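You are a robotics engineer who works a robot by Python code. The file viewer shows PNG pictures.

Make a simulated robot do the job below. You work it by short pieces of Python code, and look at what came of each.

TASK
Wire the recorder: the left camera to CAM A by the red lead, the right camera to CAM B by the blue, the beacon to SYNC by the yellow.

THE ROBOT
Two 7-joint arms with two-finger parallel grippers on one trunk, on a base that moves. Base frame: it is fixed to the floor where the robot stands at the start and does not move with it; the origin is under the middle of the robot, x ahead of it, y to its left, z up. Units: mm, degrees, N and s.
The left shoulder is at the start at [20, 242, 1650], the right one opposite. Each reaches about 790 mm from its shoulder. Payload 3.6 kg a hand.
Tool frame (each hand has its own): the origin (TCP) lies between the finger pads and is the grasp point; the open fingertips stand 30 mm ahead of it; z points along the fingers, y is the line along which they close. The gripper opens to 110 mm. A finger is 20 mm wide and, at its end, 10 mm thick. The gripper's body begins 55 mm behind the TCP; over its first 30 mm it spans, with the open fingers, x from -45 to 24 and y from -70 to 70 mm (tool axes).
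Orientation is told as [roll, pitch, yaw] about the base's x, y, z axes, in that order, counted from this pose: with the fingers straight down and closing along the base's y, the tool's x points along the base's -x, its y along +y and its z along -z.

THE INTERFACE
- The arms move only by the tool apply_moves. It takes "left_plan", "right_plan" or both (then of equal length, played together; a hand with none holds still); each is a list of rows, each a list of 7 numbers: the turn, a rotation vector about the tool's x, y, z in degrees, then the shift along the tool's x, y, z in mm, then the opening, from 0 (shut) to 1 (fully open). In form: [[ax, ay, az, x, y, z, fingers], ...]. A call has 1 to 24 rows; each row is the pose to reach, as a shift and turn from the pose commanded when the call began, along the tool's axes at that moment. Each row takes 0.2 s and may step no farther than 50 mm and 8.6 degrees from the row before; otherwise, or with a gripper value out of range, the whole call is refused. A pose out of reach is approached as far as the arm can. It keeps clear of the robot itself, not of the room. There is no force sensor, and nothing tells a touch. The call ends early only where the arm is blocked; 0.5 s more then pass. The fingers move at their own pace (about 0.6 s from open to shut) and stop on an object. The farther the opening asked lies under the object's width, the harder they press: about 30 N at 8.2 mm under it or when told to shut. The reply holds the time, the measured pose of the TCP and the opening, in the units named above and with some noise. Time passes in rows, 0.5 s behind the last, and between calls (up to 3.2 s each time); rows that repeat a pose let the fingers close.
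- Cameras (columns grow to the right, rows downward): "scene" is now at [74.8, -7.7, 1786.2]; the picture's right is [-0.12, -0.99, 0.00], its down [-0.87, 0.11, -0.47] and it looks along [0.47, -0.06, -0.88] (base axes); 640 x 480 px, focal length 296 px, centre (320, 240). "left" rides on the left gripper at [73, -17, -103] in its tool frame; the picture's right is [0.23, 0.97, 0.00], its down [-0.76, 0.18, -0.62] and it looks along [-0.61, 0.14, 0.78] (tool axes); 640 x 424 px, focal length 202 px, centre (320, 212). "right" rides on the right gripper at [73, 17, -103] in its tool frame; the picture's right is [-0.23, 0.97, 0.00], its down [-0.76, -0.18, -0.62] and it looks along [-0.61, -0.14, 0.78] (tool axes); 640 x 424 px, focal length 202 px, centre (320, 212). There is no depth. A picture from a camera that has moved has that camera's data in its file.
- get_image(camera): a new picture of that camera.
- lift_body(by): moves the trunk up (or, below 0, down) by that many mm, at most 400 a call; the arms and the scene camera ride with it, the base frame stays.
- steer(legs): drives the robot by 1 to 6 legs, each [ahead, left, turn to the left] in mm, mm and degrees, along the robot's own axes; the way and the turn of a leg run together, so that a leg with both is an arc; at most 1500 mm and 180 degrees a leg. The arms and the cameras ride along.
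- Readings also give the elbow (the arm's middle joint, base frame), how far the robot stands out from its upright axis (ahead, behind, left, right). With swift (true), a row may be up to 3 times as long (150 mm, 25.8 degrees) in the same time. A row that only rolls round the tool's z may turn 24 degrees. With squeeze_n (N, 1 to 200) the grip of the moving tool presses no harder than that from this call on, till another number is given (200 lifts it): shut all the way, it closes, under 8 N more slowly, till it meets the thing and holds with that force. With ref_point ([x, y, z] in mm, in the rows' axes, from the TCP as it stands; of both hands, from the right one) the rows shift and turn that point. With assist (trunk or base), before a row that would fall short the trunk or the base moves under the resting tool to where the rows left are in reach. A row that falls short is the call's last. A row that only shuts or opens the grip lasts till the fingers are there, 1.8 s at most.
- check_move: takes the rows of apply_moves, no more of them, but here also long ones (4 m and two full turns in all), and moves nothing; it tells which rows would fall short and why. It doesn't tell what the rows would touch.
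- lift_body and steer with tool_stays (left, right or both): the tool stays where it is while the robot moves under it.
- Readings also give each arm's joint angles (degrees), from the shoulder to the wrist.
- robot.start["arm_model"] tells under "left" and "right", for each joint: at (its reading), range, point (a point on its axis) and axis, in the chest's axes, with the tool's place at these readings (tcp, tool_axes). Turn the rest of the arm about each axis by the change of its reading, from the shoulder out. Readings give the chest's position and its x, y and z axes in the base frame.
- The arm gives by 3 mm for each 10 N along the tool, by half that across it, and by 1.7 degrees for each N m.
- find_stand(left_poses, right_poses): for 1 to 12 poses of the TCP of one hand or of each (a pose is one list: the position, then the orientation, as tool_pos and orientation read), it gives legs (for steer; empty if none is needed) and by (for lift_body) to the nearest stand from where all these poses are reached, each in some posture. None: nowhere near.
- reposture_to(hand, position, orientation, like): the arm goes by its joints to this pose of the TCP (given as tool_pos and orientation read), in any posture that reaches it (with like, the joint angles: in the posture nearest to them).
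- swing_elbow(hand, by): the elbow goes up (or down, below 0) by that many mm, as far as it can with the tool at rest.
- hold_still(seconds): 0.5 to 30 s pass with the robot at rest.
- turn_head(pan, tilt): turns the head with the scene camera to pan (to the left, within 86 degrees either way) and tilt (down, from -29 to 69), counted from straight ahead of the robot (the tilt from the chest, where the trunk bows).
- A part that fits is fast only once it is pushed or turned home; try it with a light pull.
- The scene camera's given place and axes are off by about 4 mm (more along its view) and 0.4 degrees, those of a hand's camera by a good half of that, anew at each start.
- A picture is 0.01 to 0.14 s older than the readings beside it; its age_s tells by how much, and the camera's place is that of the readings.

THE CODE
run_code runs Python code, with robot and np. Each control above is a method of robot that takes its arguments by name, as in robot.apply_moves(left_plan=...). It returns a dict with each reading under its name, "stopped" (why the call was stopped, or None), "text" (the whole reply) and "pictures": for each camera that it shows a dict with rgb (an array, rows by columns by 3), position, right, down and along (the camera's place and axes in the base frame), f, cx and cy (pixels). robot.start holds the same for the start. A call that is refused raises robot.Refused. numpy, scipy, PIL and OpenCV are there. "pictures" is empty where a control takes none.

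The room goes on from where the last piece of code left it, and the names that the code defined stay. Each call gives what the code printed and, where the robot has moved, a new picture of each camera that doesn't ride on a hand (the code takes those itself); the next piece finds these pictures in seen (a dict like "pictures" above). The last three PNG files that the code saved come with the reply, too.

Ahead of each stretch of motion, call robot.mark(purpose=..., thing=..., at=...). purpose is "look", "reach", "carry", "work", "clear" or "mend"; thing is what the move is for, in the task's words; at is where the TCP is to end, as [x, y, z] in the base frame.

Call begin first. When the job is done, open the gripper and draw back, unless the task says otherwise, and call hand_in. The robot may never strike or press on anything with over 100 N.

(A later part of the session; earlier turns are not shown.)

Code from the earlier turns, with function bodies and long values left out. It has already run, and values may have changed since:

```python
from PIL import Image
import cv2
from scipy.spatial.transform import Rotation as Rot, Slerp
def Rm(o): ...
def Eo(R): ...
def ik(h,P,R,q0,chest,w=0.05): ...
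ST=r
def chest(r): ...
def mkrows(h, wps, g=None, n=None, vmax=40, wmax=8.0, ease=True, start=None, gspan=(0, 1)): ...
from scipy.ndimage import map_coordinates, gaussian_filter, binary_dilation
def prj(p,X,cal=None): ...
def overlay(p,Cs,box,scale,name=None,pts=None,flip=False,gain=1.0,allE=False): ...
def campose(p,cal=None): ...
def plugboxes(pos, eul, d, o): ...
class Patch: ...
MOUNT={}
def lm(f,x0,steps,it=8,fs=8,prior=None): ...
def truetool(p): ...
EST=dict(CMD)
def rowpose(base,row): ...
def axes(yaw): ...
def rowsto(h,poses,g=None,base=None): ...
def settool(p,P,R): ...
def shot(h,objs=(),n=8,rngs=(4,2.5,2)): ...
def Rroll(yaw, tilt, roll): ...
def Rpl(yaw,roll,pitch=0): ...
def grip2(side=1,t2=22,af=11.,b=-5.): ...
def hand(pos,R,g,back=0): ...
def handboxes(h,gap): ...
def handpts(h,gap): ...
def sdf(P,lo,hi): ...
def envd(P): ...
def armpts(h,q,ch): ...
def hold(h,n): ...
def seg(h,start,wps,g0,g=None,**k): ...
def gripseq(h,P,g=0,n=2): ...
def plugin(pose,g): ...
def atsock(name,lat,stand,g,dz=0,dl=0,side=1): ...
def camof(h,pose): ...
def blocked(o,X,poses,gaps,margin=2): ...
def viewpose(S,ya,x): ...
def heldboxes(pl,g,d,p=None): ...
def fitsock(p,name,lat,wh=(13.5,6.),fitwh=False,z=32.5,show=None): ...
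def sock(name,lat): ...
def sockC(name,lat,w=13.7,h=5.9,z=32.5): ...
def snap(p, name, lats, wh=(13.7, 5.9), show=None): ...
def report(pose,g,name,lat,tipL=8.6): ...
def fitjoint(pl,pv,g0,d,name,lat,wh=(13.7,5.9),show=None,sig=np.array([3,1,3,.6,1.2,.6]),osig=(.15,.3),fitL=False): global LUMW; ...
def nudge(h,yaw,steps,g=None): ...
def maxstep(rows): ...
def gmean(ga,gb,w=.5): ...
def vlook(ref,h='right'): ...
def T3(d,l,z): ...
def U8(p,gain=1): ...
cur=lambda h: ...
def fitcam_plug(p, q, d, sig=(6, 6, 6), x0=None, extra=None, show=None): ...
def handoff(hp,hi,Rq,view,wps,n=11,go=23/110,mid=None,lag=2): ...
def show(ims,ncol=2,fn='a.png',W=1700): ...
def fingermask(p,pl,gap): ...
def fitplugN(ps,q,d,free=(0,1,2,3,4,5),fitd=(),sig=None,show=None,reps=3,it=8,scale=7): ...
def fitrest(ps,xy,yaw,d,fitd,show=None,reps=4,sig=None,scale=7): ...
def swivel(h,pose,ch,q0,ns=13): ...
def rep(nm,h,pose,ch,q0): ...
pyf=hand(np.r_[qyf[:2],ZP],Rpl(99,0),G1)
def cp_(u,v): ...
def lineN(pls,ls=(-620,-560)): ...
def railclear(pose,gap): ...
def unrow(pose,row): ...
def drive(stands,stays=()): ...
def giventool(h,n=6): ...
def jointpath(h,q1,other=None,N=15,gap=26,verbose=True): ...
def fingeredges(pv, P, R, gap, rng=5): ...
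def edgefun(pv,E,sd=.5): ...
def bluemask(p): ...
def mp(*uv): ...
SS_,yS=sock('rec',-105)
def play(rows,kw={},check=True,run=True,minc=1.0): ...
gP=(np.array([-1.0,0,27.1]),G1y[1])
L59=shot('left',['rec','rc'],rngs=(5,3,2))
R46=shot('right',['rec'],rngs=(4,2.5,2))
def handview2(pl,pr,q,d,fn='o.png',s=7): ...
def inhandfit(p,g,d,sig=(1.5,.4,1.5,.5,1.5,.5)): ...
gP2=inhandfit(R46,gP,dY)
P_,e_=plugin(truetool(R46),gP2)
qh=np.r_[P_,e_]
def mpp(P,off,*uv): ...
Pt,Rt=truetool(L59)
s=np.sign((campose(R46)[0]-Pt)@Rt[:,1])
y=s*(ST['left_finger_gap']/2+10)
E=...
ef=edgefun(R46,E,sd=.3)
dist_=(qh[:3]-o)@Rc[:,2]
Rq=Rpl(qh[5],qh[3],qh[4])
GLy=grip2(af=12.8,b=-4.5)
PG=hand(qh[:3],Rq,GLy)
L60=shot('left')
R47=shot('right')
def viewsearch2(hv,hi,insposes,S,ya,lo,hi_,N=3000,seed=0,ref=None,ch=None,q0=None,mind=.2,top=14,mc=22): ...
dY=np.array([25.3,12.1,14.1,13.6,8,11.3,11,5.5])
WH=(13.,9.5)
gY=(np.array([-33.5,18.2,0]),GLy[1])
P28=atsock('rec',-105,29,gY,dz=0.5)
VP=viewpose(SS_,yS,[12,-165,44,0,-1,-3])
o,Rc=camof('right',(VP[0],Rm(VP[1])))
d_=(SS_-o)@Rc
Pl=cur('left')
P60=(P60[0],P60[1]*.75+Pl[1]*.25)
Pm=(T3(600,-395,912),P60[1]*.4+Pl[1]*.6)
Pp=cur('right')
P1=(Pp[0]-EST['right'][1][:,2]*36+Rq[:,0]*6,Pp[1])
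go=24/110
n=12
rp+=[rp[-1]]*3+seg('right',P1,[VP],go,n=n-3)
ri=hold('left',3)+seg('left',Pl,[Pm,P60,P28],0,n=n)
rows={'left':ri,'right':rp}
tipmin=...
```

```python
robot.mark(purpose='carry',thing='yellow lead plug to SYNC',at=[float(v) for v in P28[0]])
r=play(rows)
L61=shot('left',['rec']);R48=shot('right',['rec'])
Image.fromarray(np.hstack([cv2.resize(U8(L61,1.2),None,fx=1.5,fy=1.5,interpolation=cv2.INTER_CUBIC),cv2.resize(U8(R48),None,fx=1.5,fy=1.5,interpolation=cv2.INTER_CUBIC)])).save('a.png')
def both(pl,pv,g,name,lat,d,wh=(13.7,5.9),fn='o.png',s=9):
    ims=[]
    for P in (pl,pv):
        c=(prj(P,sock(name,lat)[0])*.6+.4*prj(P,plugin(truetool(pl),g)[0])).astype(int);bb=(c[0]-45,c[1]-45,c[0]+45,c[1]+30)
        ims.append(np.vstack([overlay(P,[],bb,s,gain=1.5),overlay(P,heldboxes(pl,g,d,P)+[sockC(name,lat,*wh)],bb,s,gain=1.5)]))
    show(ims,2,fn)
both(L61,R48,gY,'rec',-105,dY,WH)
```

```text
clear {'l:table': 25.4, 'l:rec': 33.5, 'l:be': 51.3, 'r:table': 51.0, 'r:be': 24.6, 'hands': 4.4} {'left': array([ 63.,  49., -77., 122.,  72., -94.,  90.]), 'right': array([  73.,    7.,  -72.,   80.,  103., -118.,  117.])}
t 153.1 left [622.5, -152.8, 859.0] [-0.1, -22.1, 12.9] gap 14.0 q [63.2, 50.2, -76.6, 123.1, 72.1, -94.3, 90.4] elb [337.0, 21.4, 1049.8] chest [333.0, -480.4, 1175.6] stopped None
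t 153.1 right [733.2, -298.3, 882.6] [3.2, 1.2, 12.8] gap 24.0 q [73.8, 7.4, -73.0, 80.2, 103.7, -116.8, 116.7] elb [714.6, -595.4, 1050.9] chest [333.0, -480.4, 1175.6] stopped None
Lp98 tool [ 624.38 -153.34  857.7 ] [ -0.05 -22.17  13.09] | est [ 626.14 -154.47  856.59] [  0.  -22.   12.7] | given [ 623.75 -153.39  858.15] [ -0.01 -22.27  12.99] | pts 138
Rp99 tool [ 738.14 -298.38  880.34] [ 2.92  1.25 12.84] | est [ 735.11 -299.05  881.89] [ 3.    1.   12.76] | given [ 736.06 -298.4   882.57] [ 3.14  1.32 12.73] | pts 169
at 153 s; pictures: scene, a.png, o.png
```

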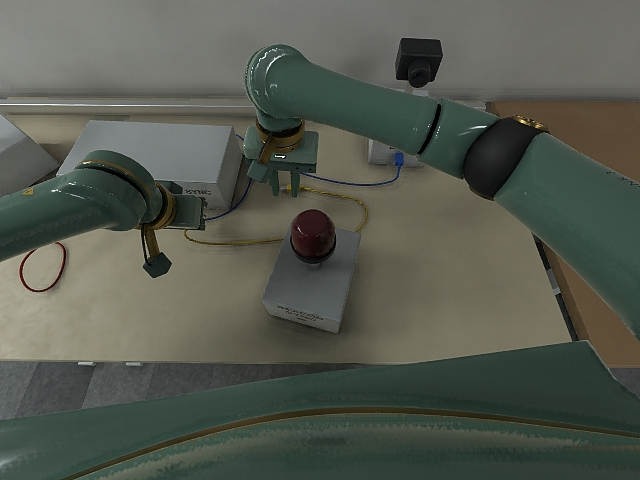

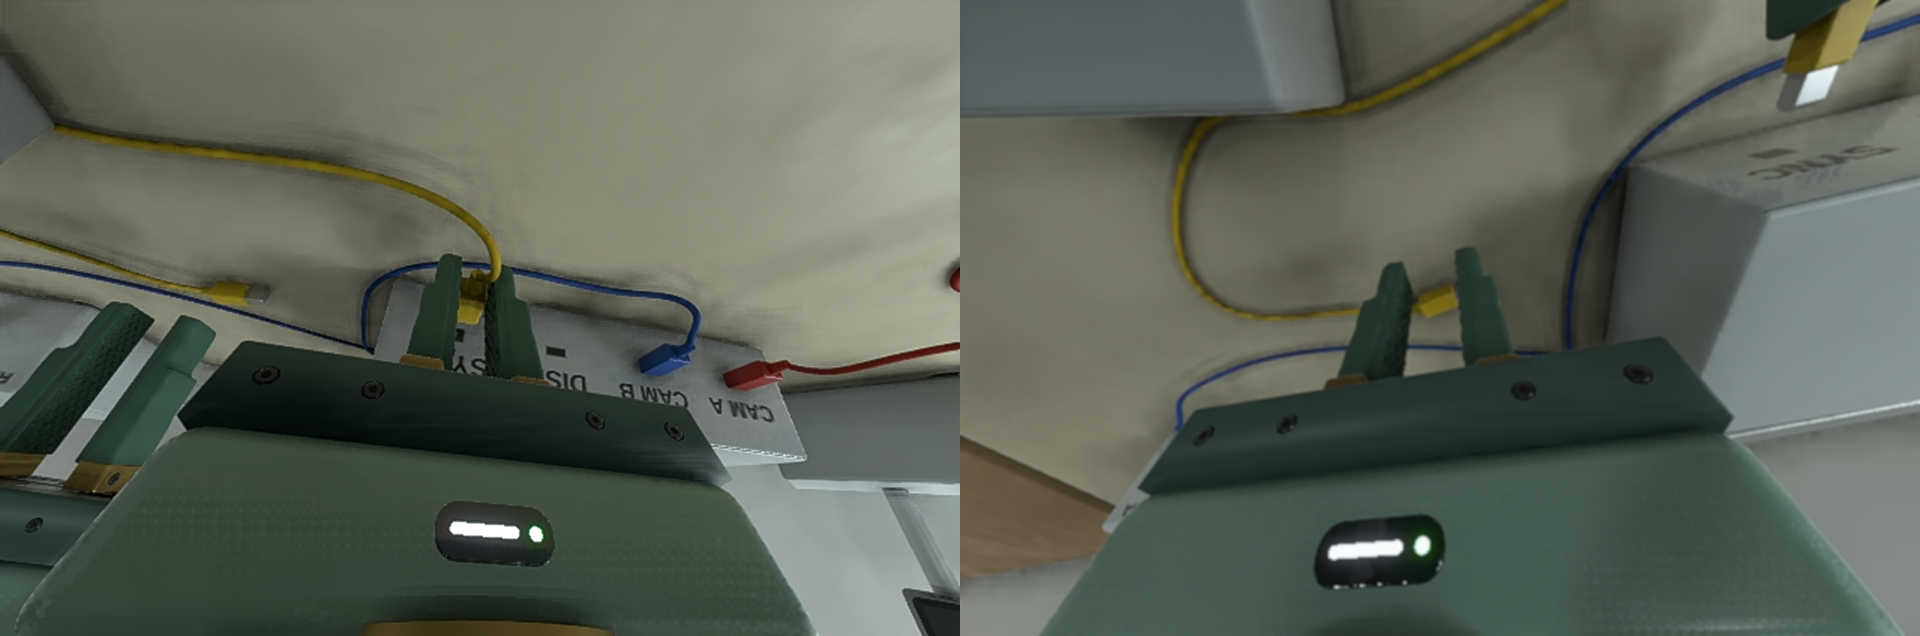

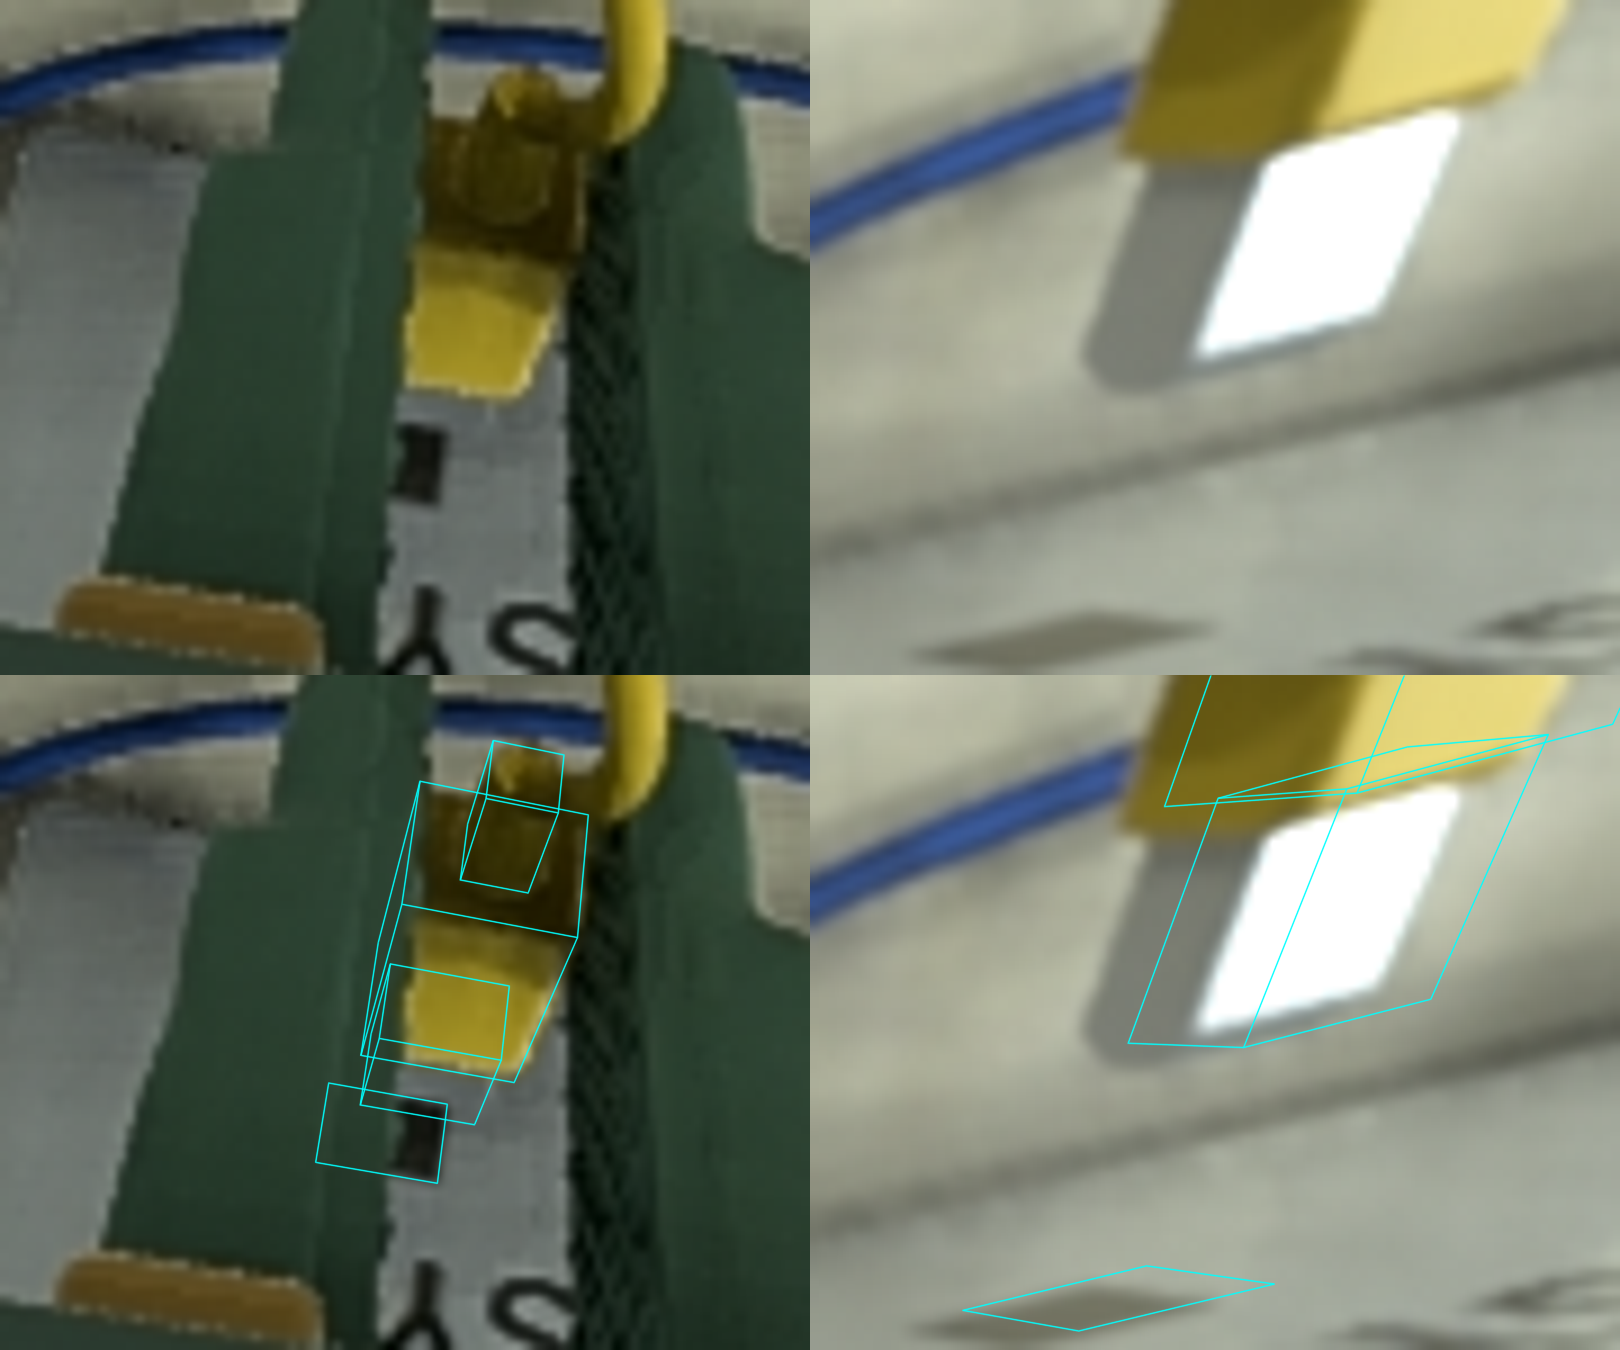

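```python
def pshift(p,X,du,dv):
    # move the hand that carries p so that point X appears shifted by (du,dv) px
    Pt,Rt=truetool(p);o,Rc=campose(p);z=(X-o)@Rc[:,2];d=-(Rc[:,0]*du+Rc[:,1]*dv)*z/202.4
    v=(X-o)/np.linalg.norm(X-o);d=d-v*(d@v);settool(p,Pt+d,Rt);print('shift',d)
pshift(R48,SS_,-55/9,18/9)
sh=[]
print(fitsock(R48,'rec',-105,wh=WH,fitwh=True,show=sh))
snap(R48,'rec',[-105],wh=WH);snap(R48,'rec',[-105],wh=WH)
g1=fitjoint(L61,R48,gY,dY,'rec',-105,wh=WH,show=sh,sig=np.array([3,1.,3,.6,2.0,.6]),osig=(.5,.3),fitL=True)
print(g1[0],Eo(g1[1]));report(truetool(L61),g1,'rec',-105,tipL=13.6)
show(sh[1:],2)
```

```text
shift [-1.38  1.68  1.63]
Rp99 rec -105 socket d(lat,z),w,h [-0.51  0.52 14.15  9.91] sd [0.38 0.32 0.64 0.68] rms 2.4
[-0.51  0.52 14.15  9.91]
Rp99 rec -105 socket d(lat,z),w,h [-0.55  0.52 13.    9.5 ] sd [0.38 0.32] rms 2.9
Rp99 rec -105 socket d(lat,z),w,h [ 0.01  0.   13.    9.5 ] sd [0.39 0.32] rms 2.9
joint [-0.18  0.13 -0.19 -2.13  3.74  0.11 -0.1  -0.02  0.36 -0.08 -2.52] sd [0.08 0.22 0.22 0.16 0.22 0.23] rms 8.67
[-34.45  16.17   0.71] [-88.1   -0.96  25.72]
body front (along,left,up) [-30.6    1.83   1.51] tip [-17.02   1.92   0.67] roll,pitch,yaw [87.82  3.57  0.41]
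at 153 s; pictures: a.png
```

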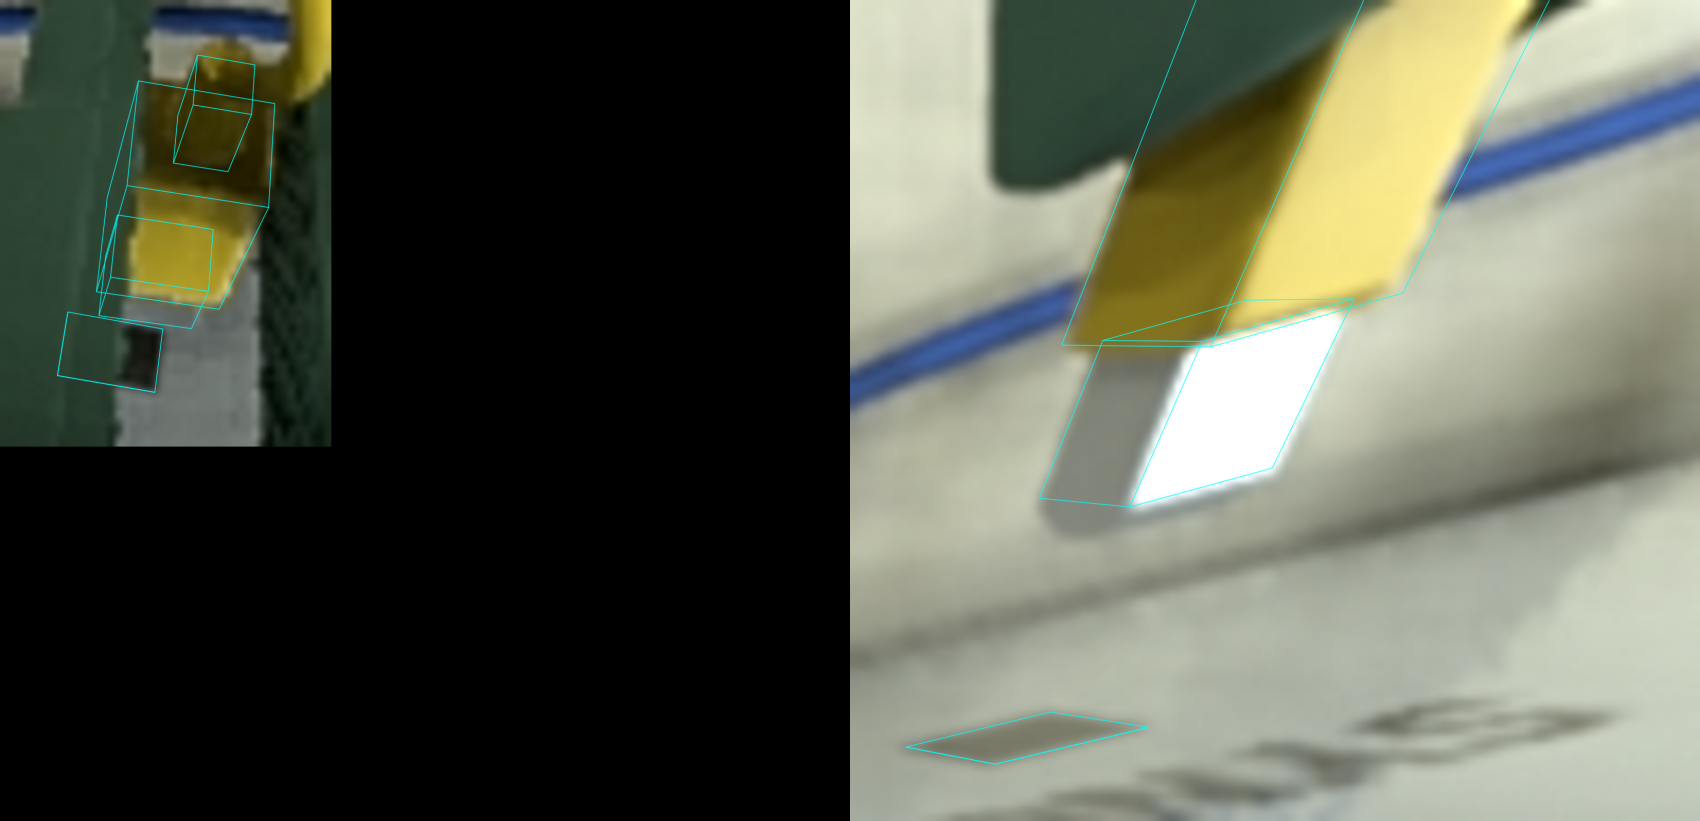

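```python
dY2=dY.copy();dY2[3]=11.3;dY2[4]=8.2;dY2[5]=11.2
g1b=fitjoint(L61,R48,(g1[0],gmean(g1,gY,.3)[1]),dY2,'rec',-105,wh=WH,sig=np.array([3,1.,3,.12,2.0,.15]),osig=(.5,.3),fitL=True)
print(g1b[0],Eo(g1b[1]));report(truetool(L61),g1b,'rec',-105,tipL=13.2)
EST['left']=truetool(L61);EST['right']=truetool(R48)
P16=atsock('rec',-105,16.5,g1b,dz=0.3)
print(P16)
robot.mark(purpose='carry',thing='yellow lead plug to SYNC',at=[float(v) for v in P16[0]])
r=play({'left':mkrows('left',[P16],start=EST['left'],n=2,ease=False)})
L62=shot('left',['rec']);R49=vlook(R48)
sh=[]
g2=fitjoint(L62,R49,g1b,dY2,'rec',-105,wh=WH,show=sh,sig=np.array([2,1.,2,.2,1.0,.2]),osig=(.5,.3),fitL=True)
report(truetool(L62),g2,'rec',-105,tipL=13.2);report(truetool(L62),g1b,'rec',-105,tipL=13.2)
both(L62,R49,g2,'rec',-105,dY2,WH)
```

```text
joint [-0.35 -0.16 -0.73 -0.12  1.6   0.   -0.12 -0.04  0.38 -0.06 -0.25] sd [0.08 0.21 0.21 0.1  0.15 0.13] rms 8.85
[-34.55  15.94   0.57] [-88.57  -0.76  26.2 ]
body front (along,left,up) [-30.63   1.84   1.46] tip [-17.46   1.94   0.53] roll,pitch,yaw [88.34  4.05  0.41]
(array([ 637.44, -152.51,  854.13]), array([  1.8 , -26.2 ,  11.86]))
clear {'l:table': 22.7, 'l:rec': 30.3, 'hands': 50.5} {'left': array([ 62.,  48., -77., 122.,  66., -93.,  91.])}
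t 153.9 left [636.4, -153.2, 854.2] [1.9, -26.1, 11.6] gap 14.0 q [62.1, 48.6, -76.9, 122.1, 66.0, -93.6, 90.4] elb [340.8, 19.4, 1044.2] chest [333.0, -480.5, 1175.6] stopped None
Lp100 tool [ 636.88 -153.55  854.37] [  1.83 -26.11  11.73] | est [ 637.44 -152.51  854.13] [  1.8  -26.2   11.86] | given [ 638.25 -154.1   853.88] [  1.87 -26.11  11.61] | pts 159
joint [ 0.06  0.12 -0.26 -0.18  0.14  0.06 -0.22  0.4   0.03 -0.01 -0.25] sd [0.13 0.24 0.26 0.15 0.19 0.15] rms 9.18
body front (along,left,up) [-17.24  -0.83   0.23] tip [-4.04 -0.84  0.17] roll,pitch,yaw [89.85  0.24 -0.05]
body front (along,left,up) [-17.3   -0.95   0.48] tip [-4.1  -0.98  0.46] roll,pitch,yaw [90.02  0.09 -0.12]
at 154 s; pictures: scene, o.png
```

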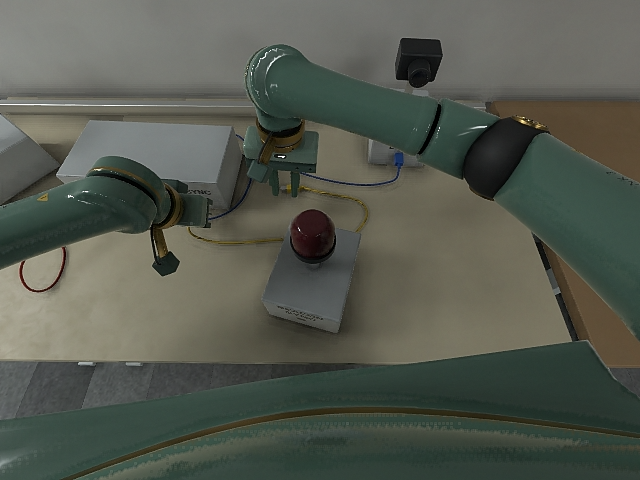

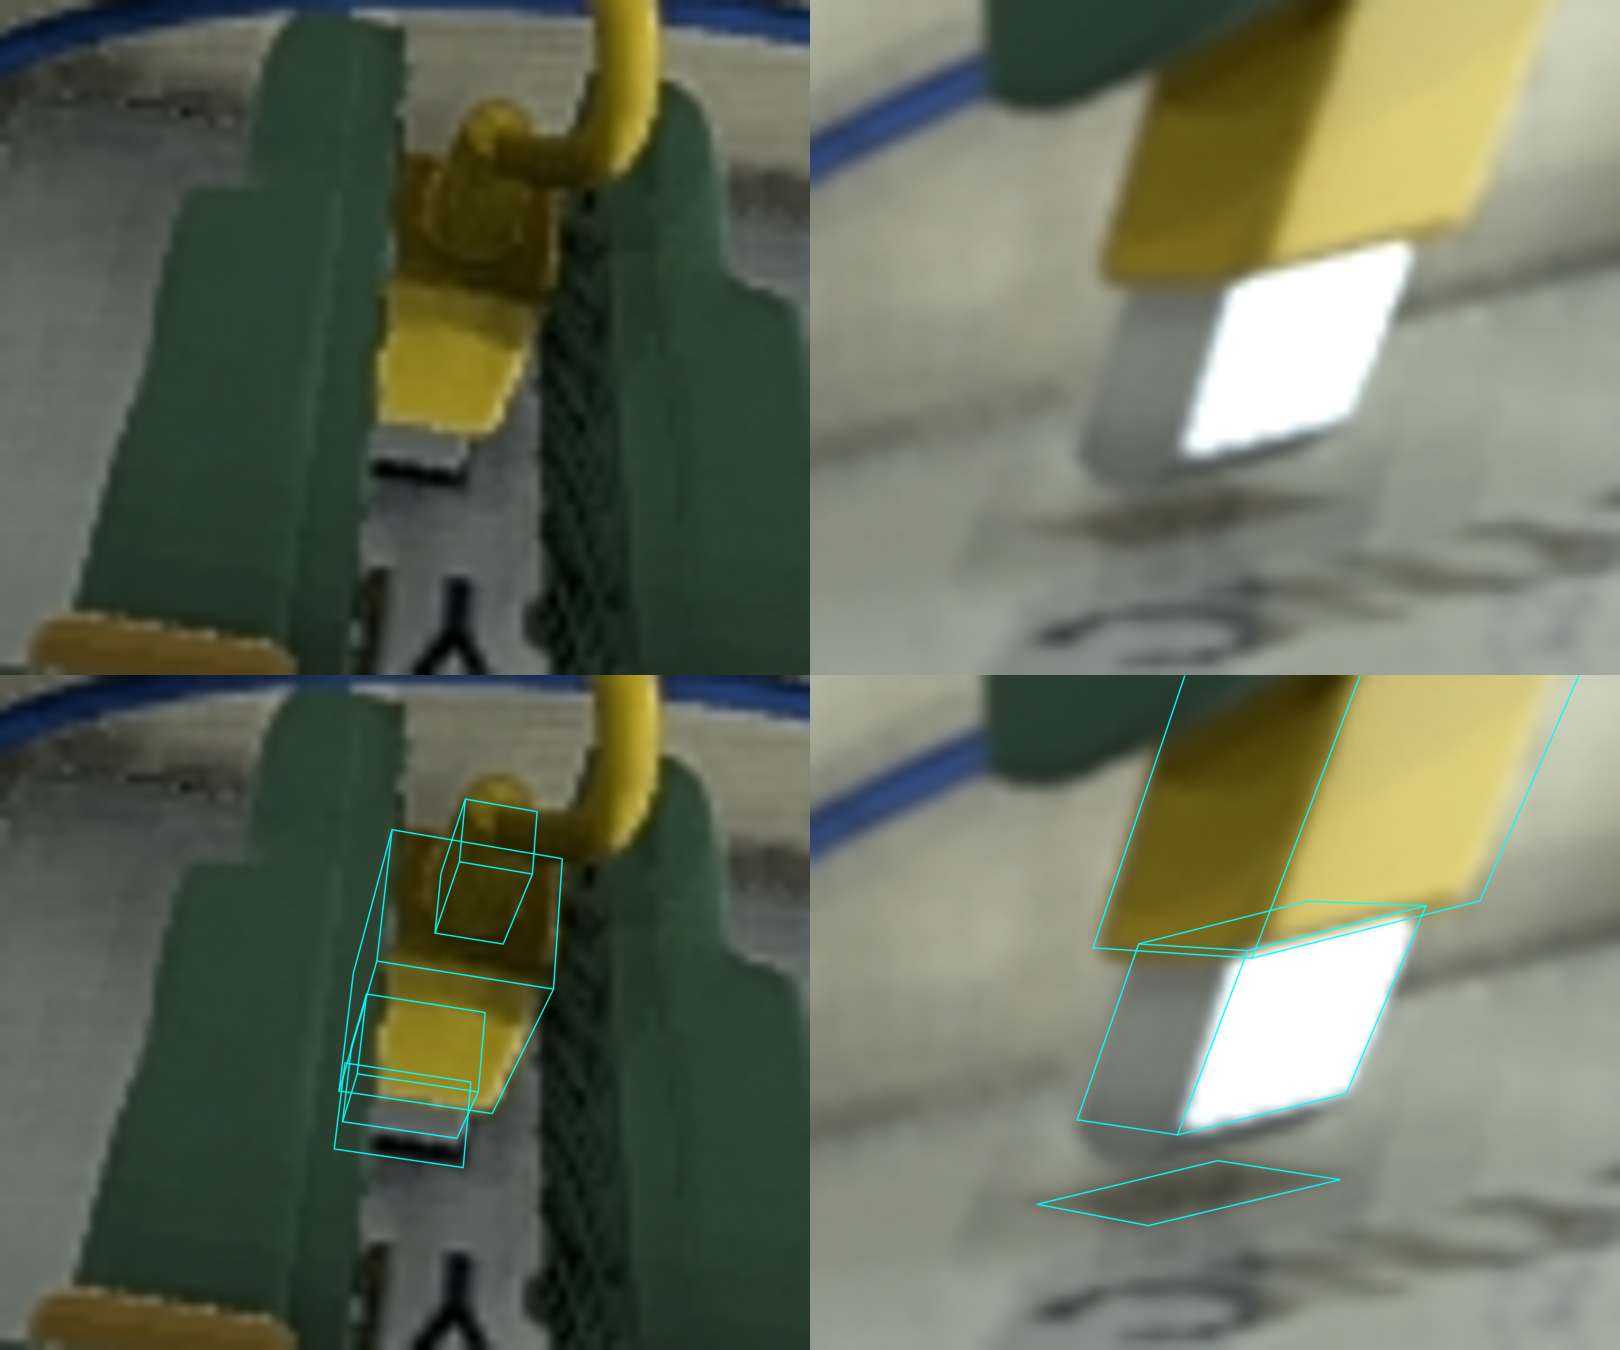

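```python
from scipy.ndimage import map_coordinates
def edgeline(p,A,B,rng=3.5,n=14):
    a,b=prj(p,A),prj(p,B);t=(b-a)/np.linalg.norm(b-a);nn=np.array([-t[1],t[0]]);I=gaussian_filter(p['rgbf'],(.6,.6,0));ss=np.arange(-rng,rng+.01,.1);out=[]
    for f in np.linspace(0,1,n):
        c=a+(b-a)*f;X=c+ss[:,None]*nn;v=np.stack([map_coordinates(I[...,k],[X[:,1]-.5,X[:,0]-.5],order=3,prefilter=True) for k in range(3)],1)
        gmag=np.linalg.norm(np.gradient(v,axis=0),axis=1);k=gmag.argmax();w=np.clip(gmag-.6*gmag[k],0,None)*(np.abs(ss-ss[k])<1.6)
        out.append((f*np.linalg.norm(b-a),(w*ss).sum()/w.sum()))
    out=np.array(out);c=np.polyfit(out[:,0],out[:,1],1);res=out[:,1]-np.polyval(c,out[:,0])
    return np.degrees(np.arctan(c[0])),out[:,1].mean(),res.std(),np.linalg.norm(b-a)
def pitchcheck(pl,pv,g,edges):
    Pt,Rt=truetool(pl);R=Rt@g[1].T;P=Pt-R@g[0];up_=np.array([0,0,1.]);ax=R[:,0];lf=np.cross(up_,ax);lf/=np.linalg.norm(lf);up_=np.cross(ax,lf)
    for nm,(x0,x1,y,z) in edges.items():
        A,B=P+ax*x0+lf*y+up_*z,P+ax*x1+lf*y+up_*z
        ang,off,sd,ln=edgeline(pv,A,B)
        B2=B-up_*(x1-x0)*np.radians(1);u=prj(pv,B)-prj(pv,A);v=prj(pv,B2)-prj(pv,A);sens=np.degrees(np.arctan2(u[0]*v[1]-u[1]*v[0],u@v))
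        print(nm.ljust(12),'angle %.1f -> extra nose-down %.1f deg; offset %.2f px, sd %.2f, len %.0f'%(ang,ang/sens,off,sd,ln))
EDG={'body low':(-10,-1.5,-6.6,-5.6),'body far':(-13,-2,6.6,5.6),'body ridge':(-13,-2,-6.6,5.6),'tip low':(1.5,10,-5.5,-4),'tip ridge':(1.5,9.5,-5.5,4),'tip far':(1.5,9.5,5.5,4)}
pitchcheck(L62,R49,g2,EDG);print();pitchcheck(L61,R48,g2,EDG)
print(Eo(truetool(R48)[1]),Eo(R48['given'][1]@MOUNT['right'][1].T))
```

```text
body low     angle -2.1 -> extra nose-down -3.1 deg; offset 1.37 px, sd 0.04, len 17
body far     angle -4.1 -> extra nose-down -5.9 deg; offset 0.88 px, sd 0.23, len 26
body ridge   angle -2.4 -> extra nose-down -3.6 deg; offset -0.39 px, sd 0.08, len 24
tip low      angle -6.3 -> extra nose-down -9.0 deg; offset 0.61 px, sd 0.57, len 16
tip ridge    angle -3.3 -> extra nose-down -4.5 deg; offset 0.44 px, sd 0.03, len 16
tip far      angle -1.3 -> extra nose-down -1.7 deg; offset 0.14 px, sd 0.05, len 16

body low     angle -0.2 -> extra nose-down -0.3 deg; offset 0.75 px, sd 0.69, len 20
body far     angle -0.3 -> extra nose-down -0.5 deg; offset -0.76 px, sd 0.78, len 31
body ridge   angle -2.2 -> extra nose-down -3.6 deg; offset -2.03 px, sd 0.08, len 29
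tip low      angle -2.2 -> extra nose-down -3.3 deg; offset -0.51 px, sd 0.07, len 18
tip ridge    angle -2.2 -> extra nose-down -3.3 deg; offset -0.71 px, sd 0.05, len 18
tip far      angle -6.5 -> extra nose-down -9.6 deg; offset -0.43 px, sd 0.68, len 19
[ 2.92  1.25 12.84] [ 3.14  1.32 12.73]
at 154 s; pictures: none, as the robot has not moved
```

```python
def regrip(pose,g,Rnew,tipL):
    # same tip point, new in-hand rotation
    R=pose[1]@g[1].T;tip=pose[0]-R@g[0]+R[:,0]*tipL;R2=pose[1]@Rnew.T;P2=tip-R2[:,0]*tipL;return R2.T@(pose[0]-P2),Rnew
Rn=grip2(t2=23)[1]
g3=regrip(truetool(L62),g2,Rn,5)
dY3=dY2.copy();dY3[3]=11.2;dY3[1]=11.7;dY3[2]=13.6
sh=[]
g3=fitjoint(L62,R49,g3,dY3,'rec',-105,wh=WH,show=sh,sig=np.array([2,.7,2,.005,.005,.005]),osig=(.4,.1),fitL=True)
print(g3[0],Eo(g3[1]));report(truetool(L62),g3,'rec',-105,tipL=13.2)
pitchcheck(L62,R49,g3,EDG)
both(L62,R49,g3,'rec',-105,dY3,WH)
```

```text
joint [ 0.39 -0.3   0.7  -0.    0.   -0.   -0.15  0.43 -0.02 -0.01 -0.6 ] sd [0.09 0.17 0.18 0.   0.   0.  ] rms 10.08
[-34.03  17.71  -0.02] [-90.   0.  23.]
body front (along,left,up) [-16.88  -1.13   0.65] tip [-3.7  -1.19  1.37] roll,pitch,yaw [91.64 -3.12 -0.26]
body low     angle -0.1 -> extra nose-down -0.2 deg; offset 1.03 px, sd 0.02, len 17
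body far     angle -1.9 -> extra nose-down -2.6 deg; offset 0.39 px, sd 0.21, len 25
body ridge   angle -0.1 -> extra nose-down -0.1 deg; offset -0.90 px, sd 0.07, len 24
tip low      angle -0.6 -> extra nose-down -0.8 deg; offset 0.94 px, sd 0.09, len 15
tip ridge    angle -1.0 -> extra nose-down -1.3 deg; offset 1.02 px, sd 0.04, len 15
tip far      angle 1.0 -> extra nose-down 1.3 deg; offset 0.80 px, sd 0.05, len 16
at 154 s; pictures: o.png
```

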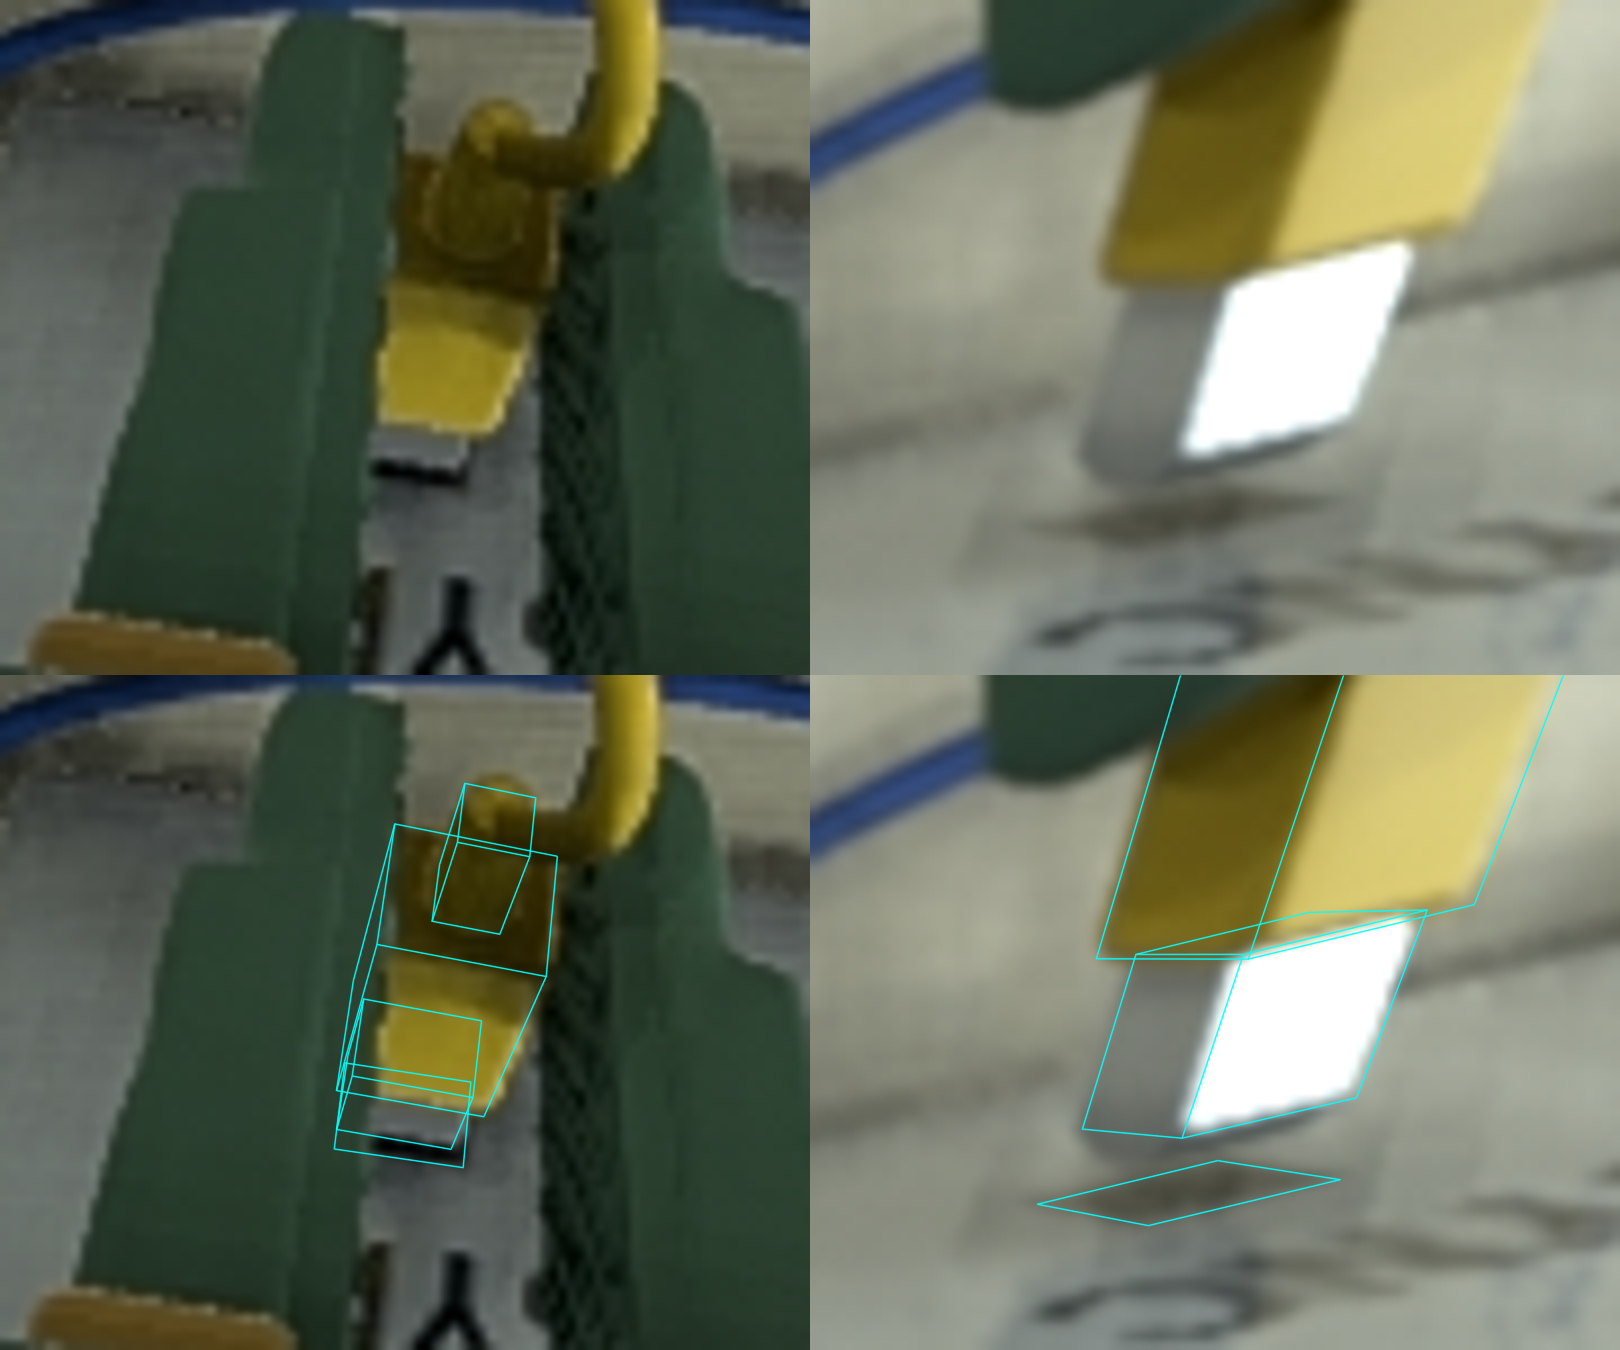

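```python
def gfromtip(pose,Rn,name,lat,tip,tipL):
    s,y=sock(name,lat);a,l=axes(y);T=s+a*tip[0]+l*tip[1]+[0,0,tip[2]];R=pose[1]@Rn.T;P=T-R[:,0]*tipL;return R.T@(pose[0]-P),Rn
EST['left']=truetool(L62)
gD=gfromtip(EST['left'],Rn,'rec',-105,(-3.9,-.9,.4),13.2);print(gD[0])
poses=[atsock('rec',-105,s,gD,dz=dz,dl=dl) for s,dz,dl in [(15.8,.2,0),(13,.3,0),(9,.3,.1),(4.5,.3,.2)]]
print(maxstep(rowsto('left',poses)))
robot.mark(purpose='work',thing='yellow lead plug into SYNC',at=[float(v) for v in poses[-1][0]])
r=play({'left':rowsto('left',poses)})
L63=shot('left',['rec'],rngs=(7,4,2.5,2));R50=vlook(R48)
report(truetool(L63),gD,'rec',-105,tipL=13.2)
both(L63,R50,gD,'rec',-105,dY3,WH)
```

```text
[-33.78  18.68   0.24]
(np.float64(4.50111097397079), np.float64(3.5299441175963415))
clear {'l:table': 25.6, 'l:rec': 18.9, 'hands': 44.4} {'left': array([ 64.,  47., -76., 118.,  72., -93.,  87.])}
t 155.1 left [647.1, -149.5, 855.8] [-0.2, -23.0, 12.3] gap 14.0 q [63.9, 47.5, -75.8, 118.1, 71.8, -92.6, 86.8] elb [349.9, 16.9, 1047.3] chest [332.6, -480.6, 1175.6] stopped None
Lp101 tool [ 648.42 -149.97  856.71] [ -0.23 -22.87  12.69] | est [ 649.78 -149.19  856.87] [  0.  -23.   12.7] | given [ 648.47 -150.96  855.74] [ -0.07 -22.92  12.35] | pts 177
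body front (along,left,up) [-6.04 -0.4   0.07] tip [ 7.16 -0.42  0.04] roll,pitch,yaw [89.79  0.13 -0.11]
at 155 s; pictures: scene, o.png
```

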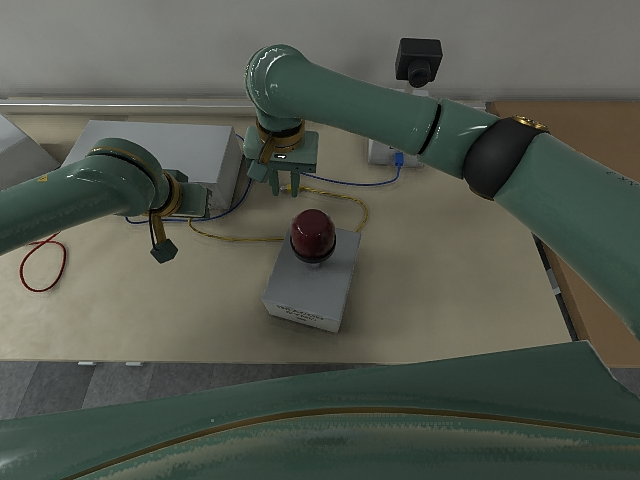

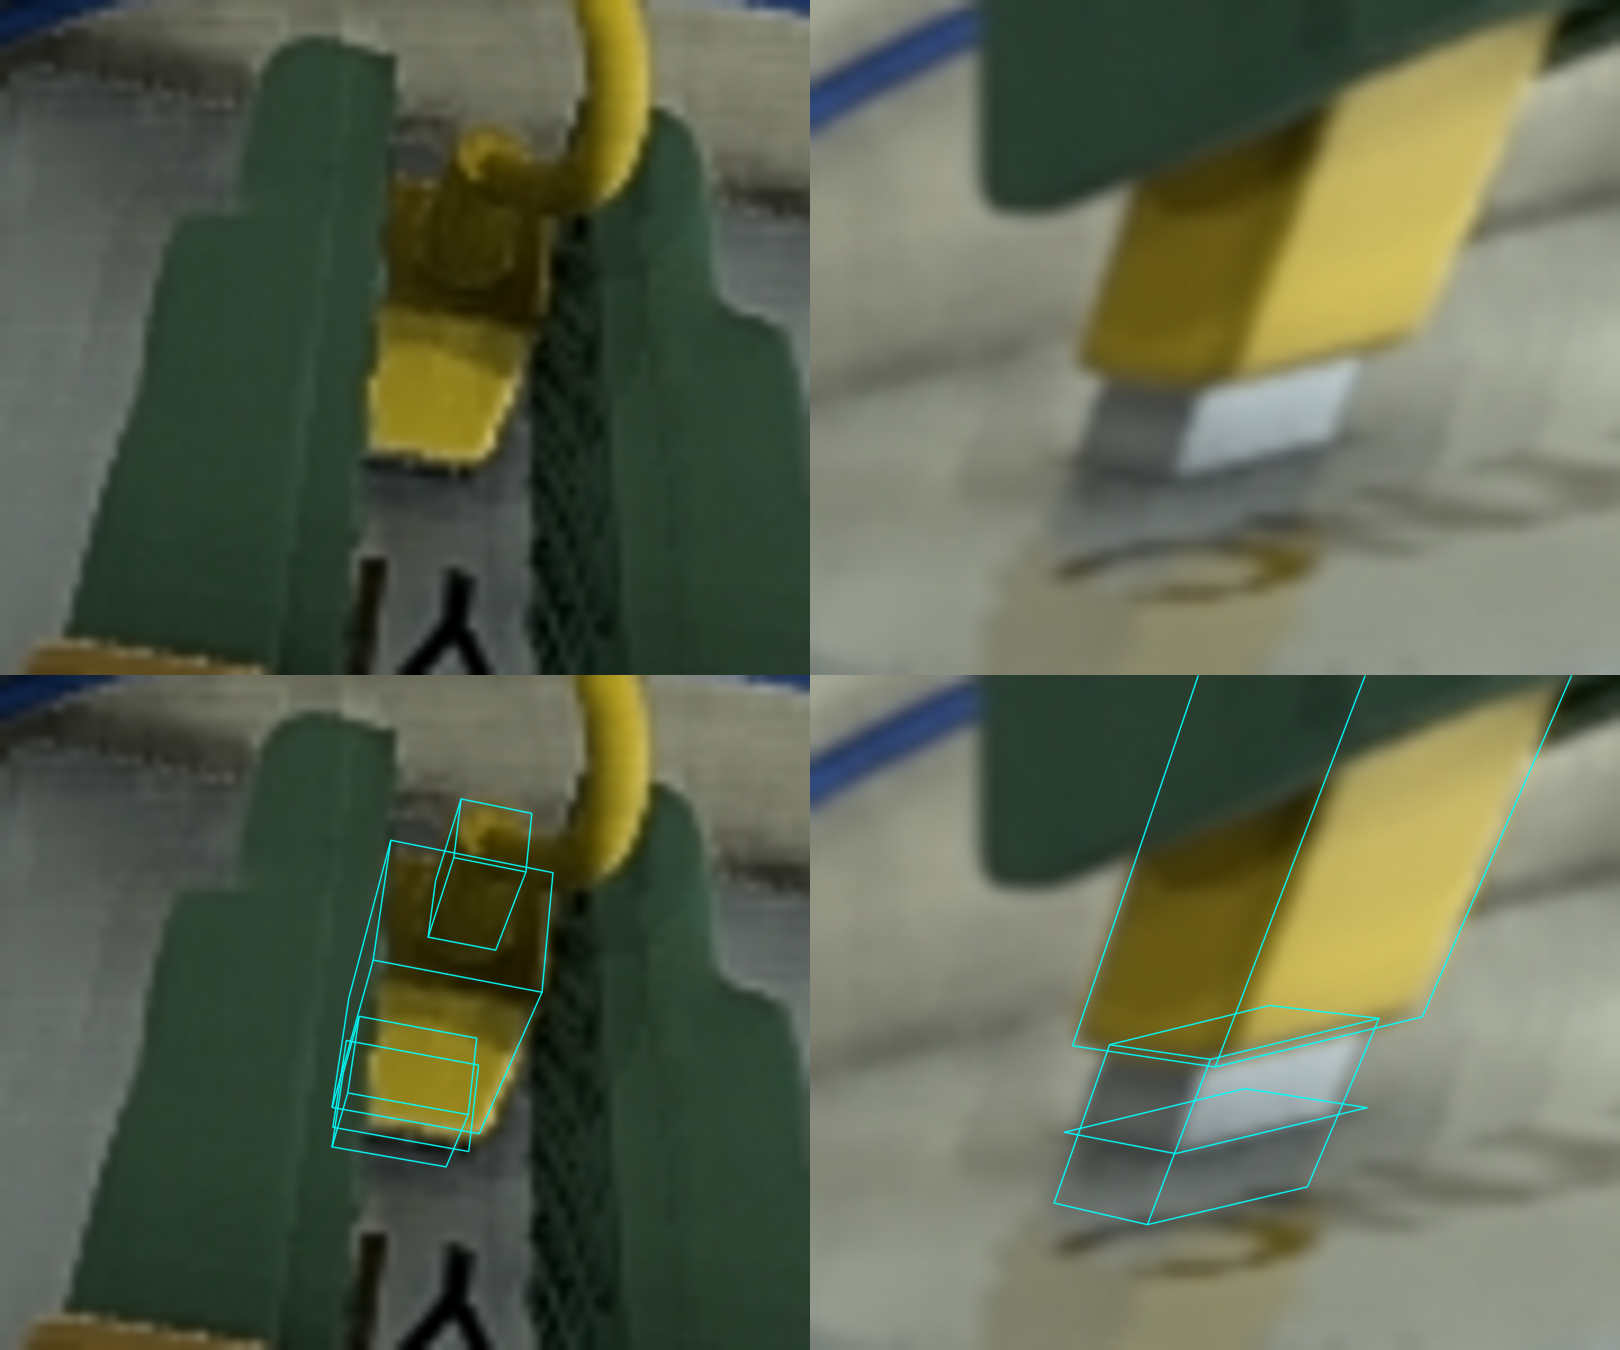

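```python
import inspect
a_,l_=axes(yS)
end=EST['left'][0]+a_*11.5
robot.mark(purpose='work',thing='yellow lead plug into SYNC',at=[float(v) for v in end])
r=play({'left':nudge('left',yS,[(3,0.1,0),(6,0.3,0),(9,0.4,0),(11.5,0.5,0)])})
pl=shot('left',['rec'],rngs=(9,4,2.5,2))
report(truetool(pl),gD,'rec',-105,tipL=13.2)
report(EST['left'],gD,'rec',-105,tipL=13.2)
pv=vlook(R48)
both(pl,pv,gD,'rec',-105,dY3,wh=WH)
```

```text
clear {'l:table': 25.7, 'l:rec': 7.4, 'hands': 42.9} {'left': array([ 65.,  46., -75., 115.,  72., -92.,  86.])}
t 156.1 left [652.9, -148.5, 857.2] [-0.1, -22.6, 12.5] gap 14.0 q [64.4, 46.3, -75.7, 116.0, 72.7, -92.5, 85.7] elb [355.2, 16.2, 1045.1] chest [329.9, -482.2, 1175.6] stopped None
Lp102 tool [ 655.21 -148.72  856.44] [ -0.09 -22.62  12.84] | est [ 660.89 -146.17  856.87] [  0.  -23.   12.7] | given [ 654.52 -148.57  856.62] [  0.04 -22.68  12.38] | pts 182
body front (along,left,up) [ 0.77 -0.51 -0.35] tip [13.97 -0.49 -0.44] roll,pitch,yaw [89.92  0.38  0.1 ]
body front (along,left,up) [7.  0.7 0.3] tip [20.2  0.7  0.3] roll,pitch,yaw [90.  0. -0.]
at 156 s; pictures: scene, o.png
```

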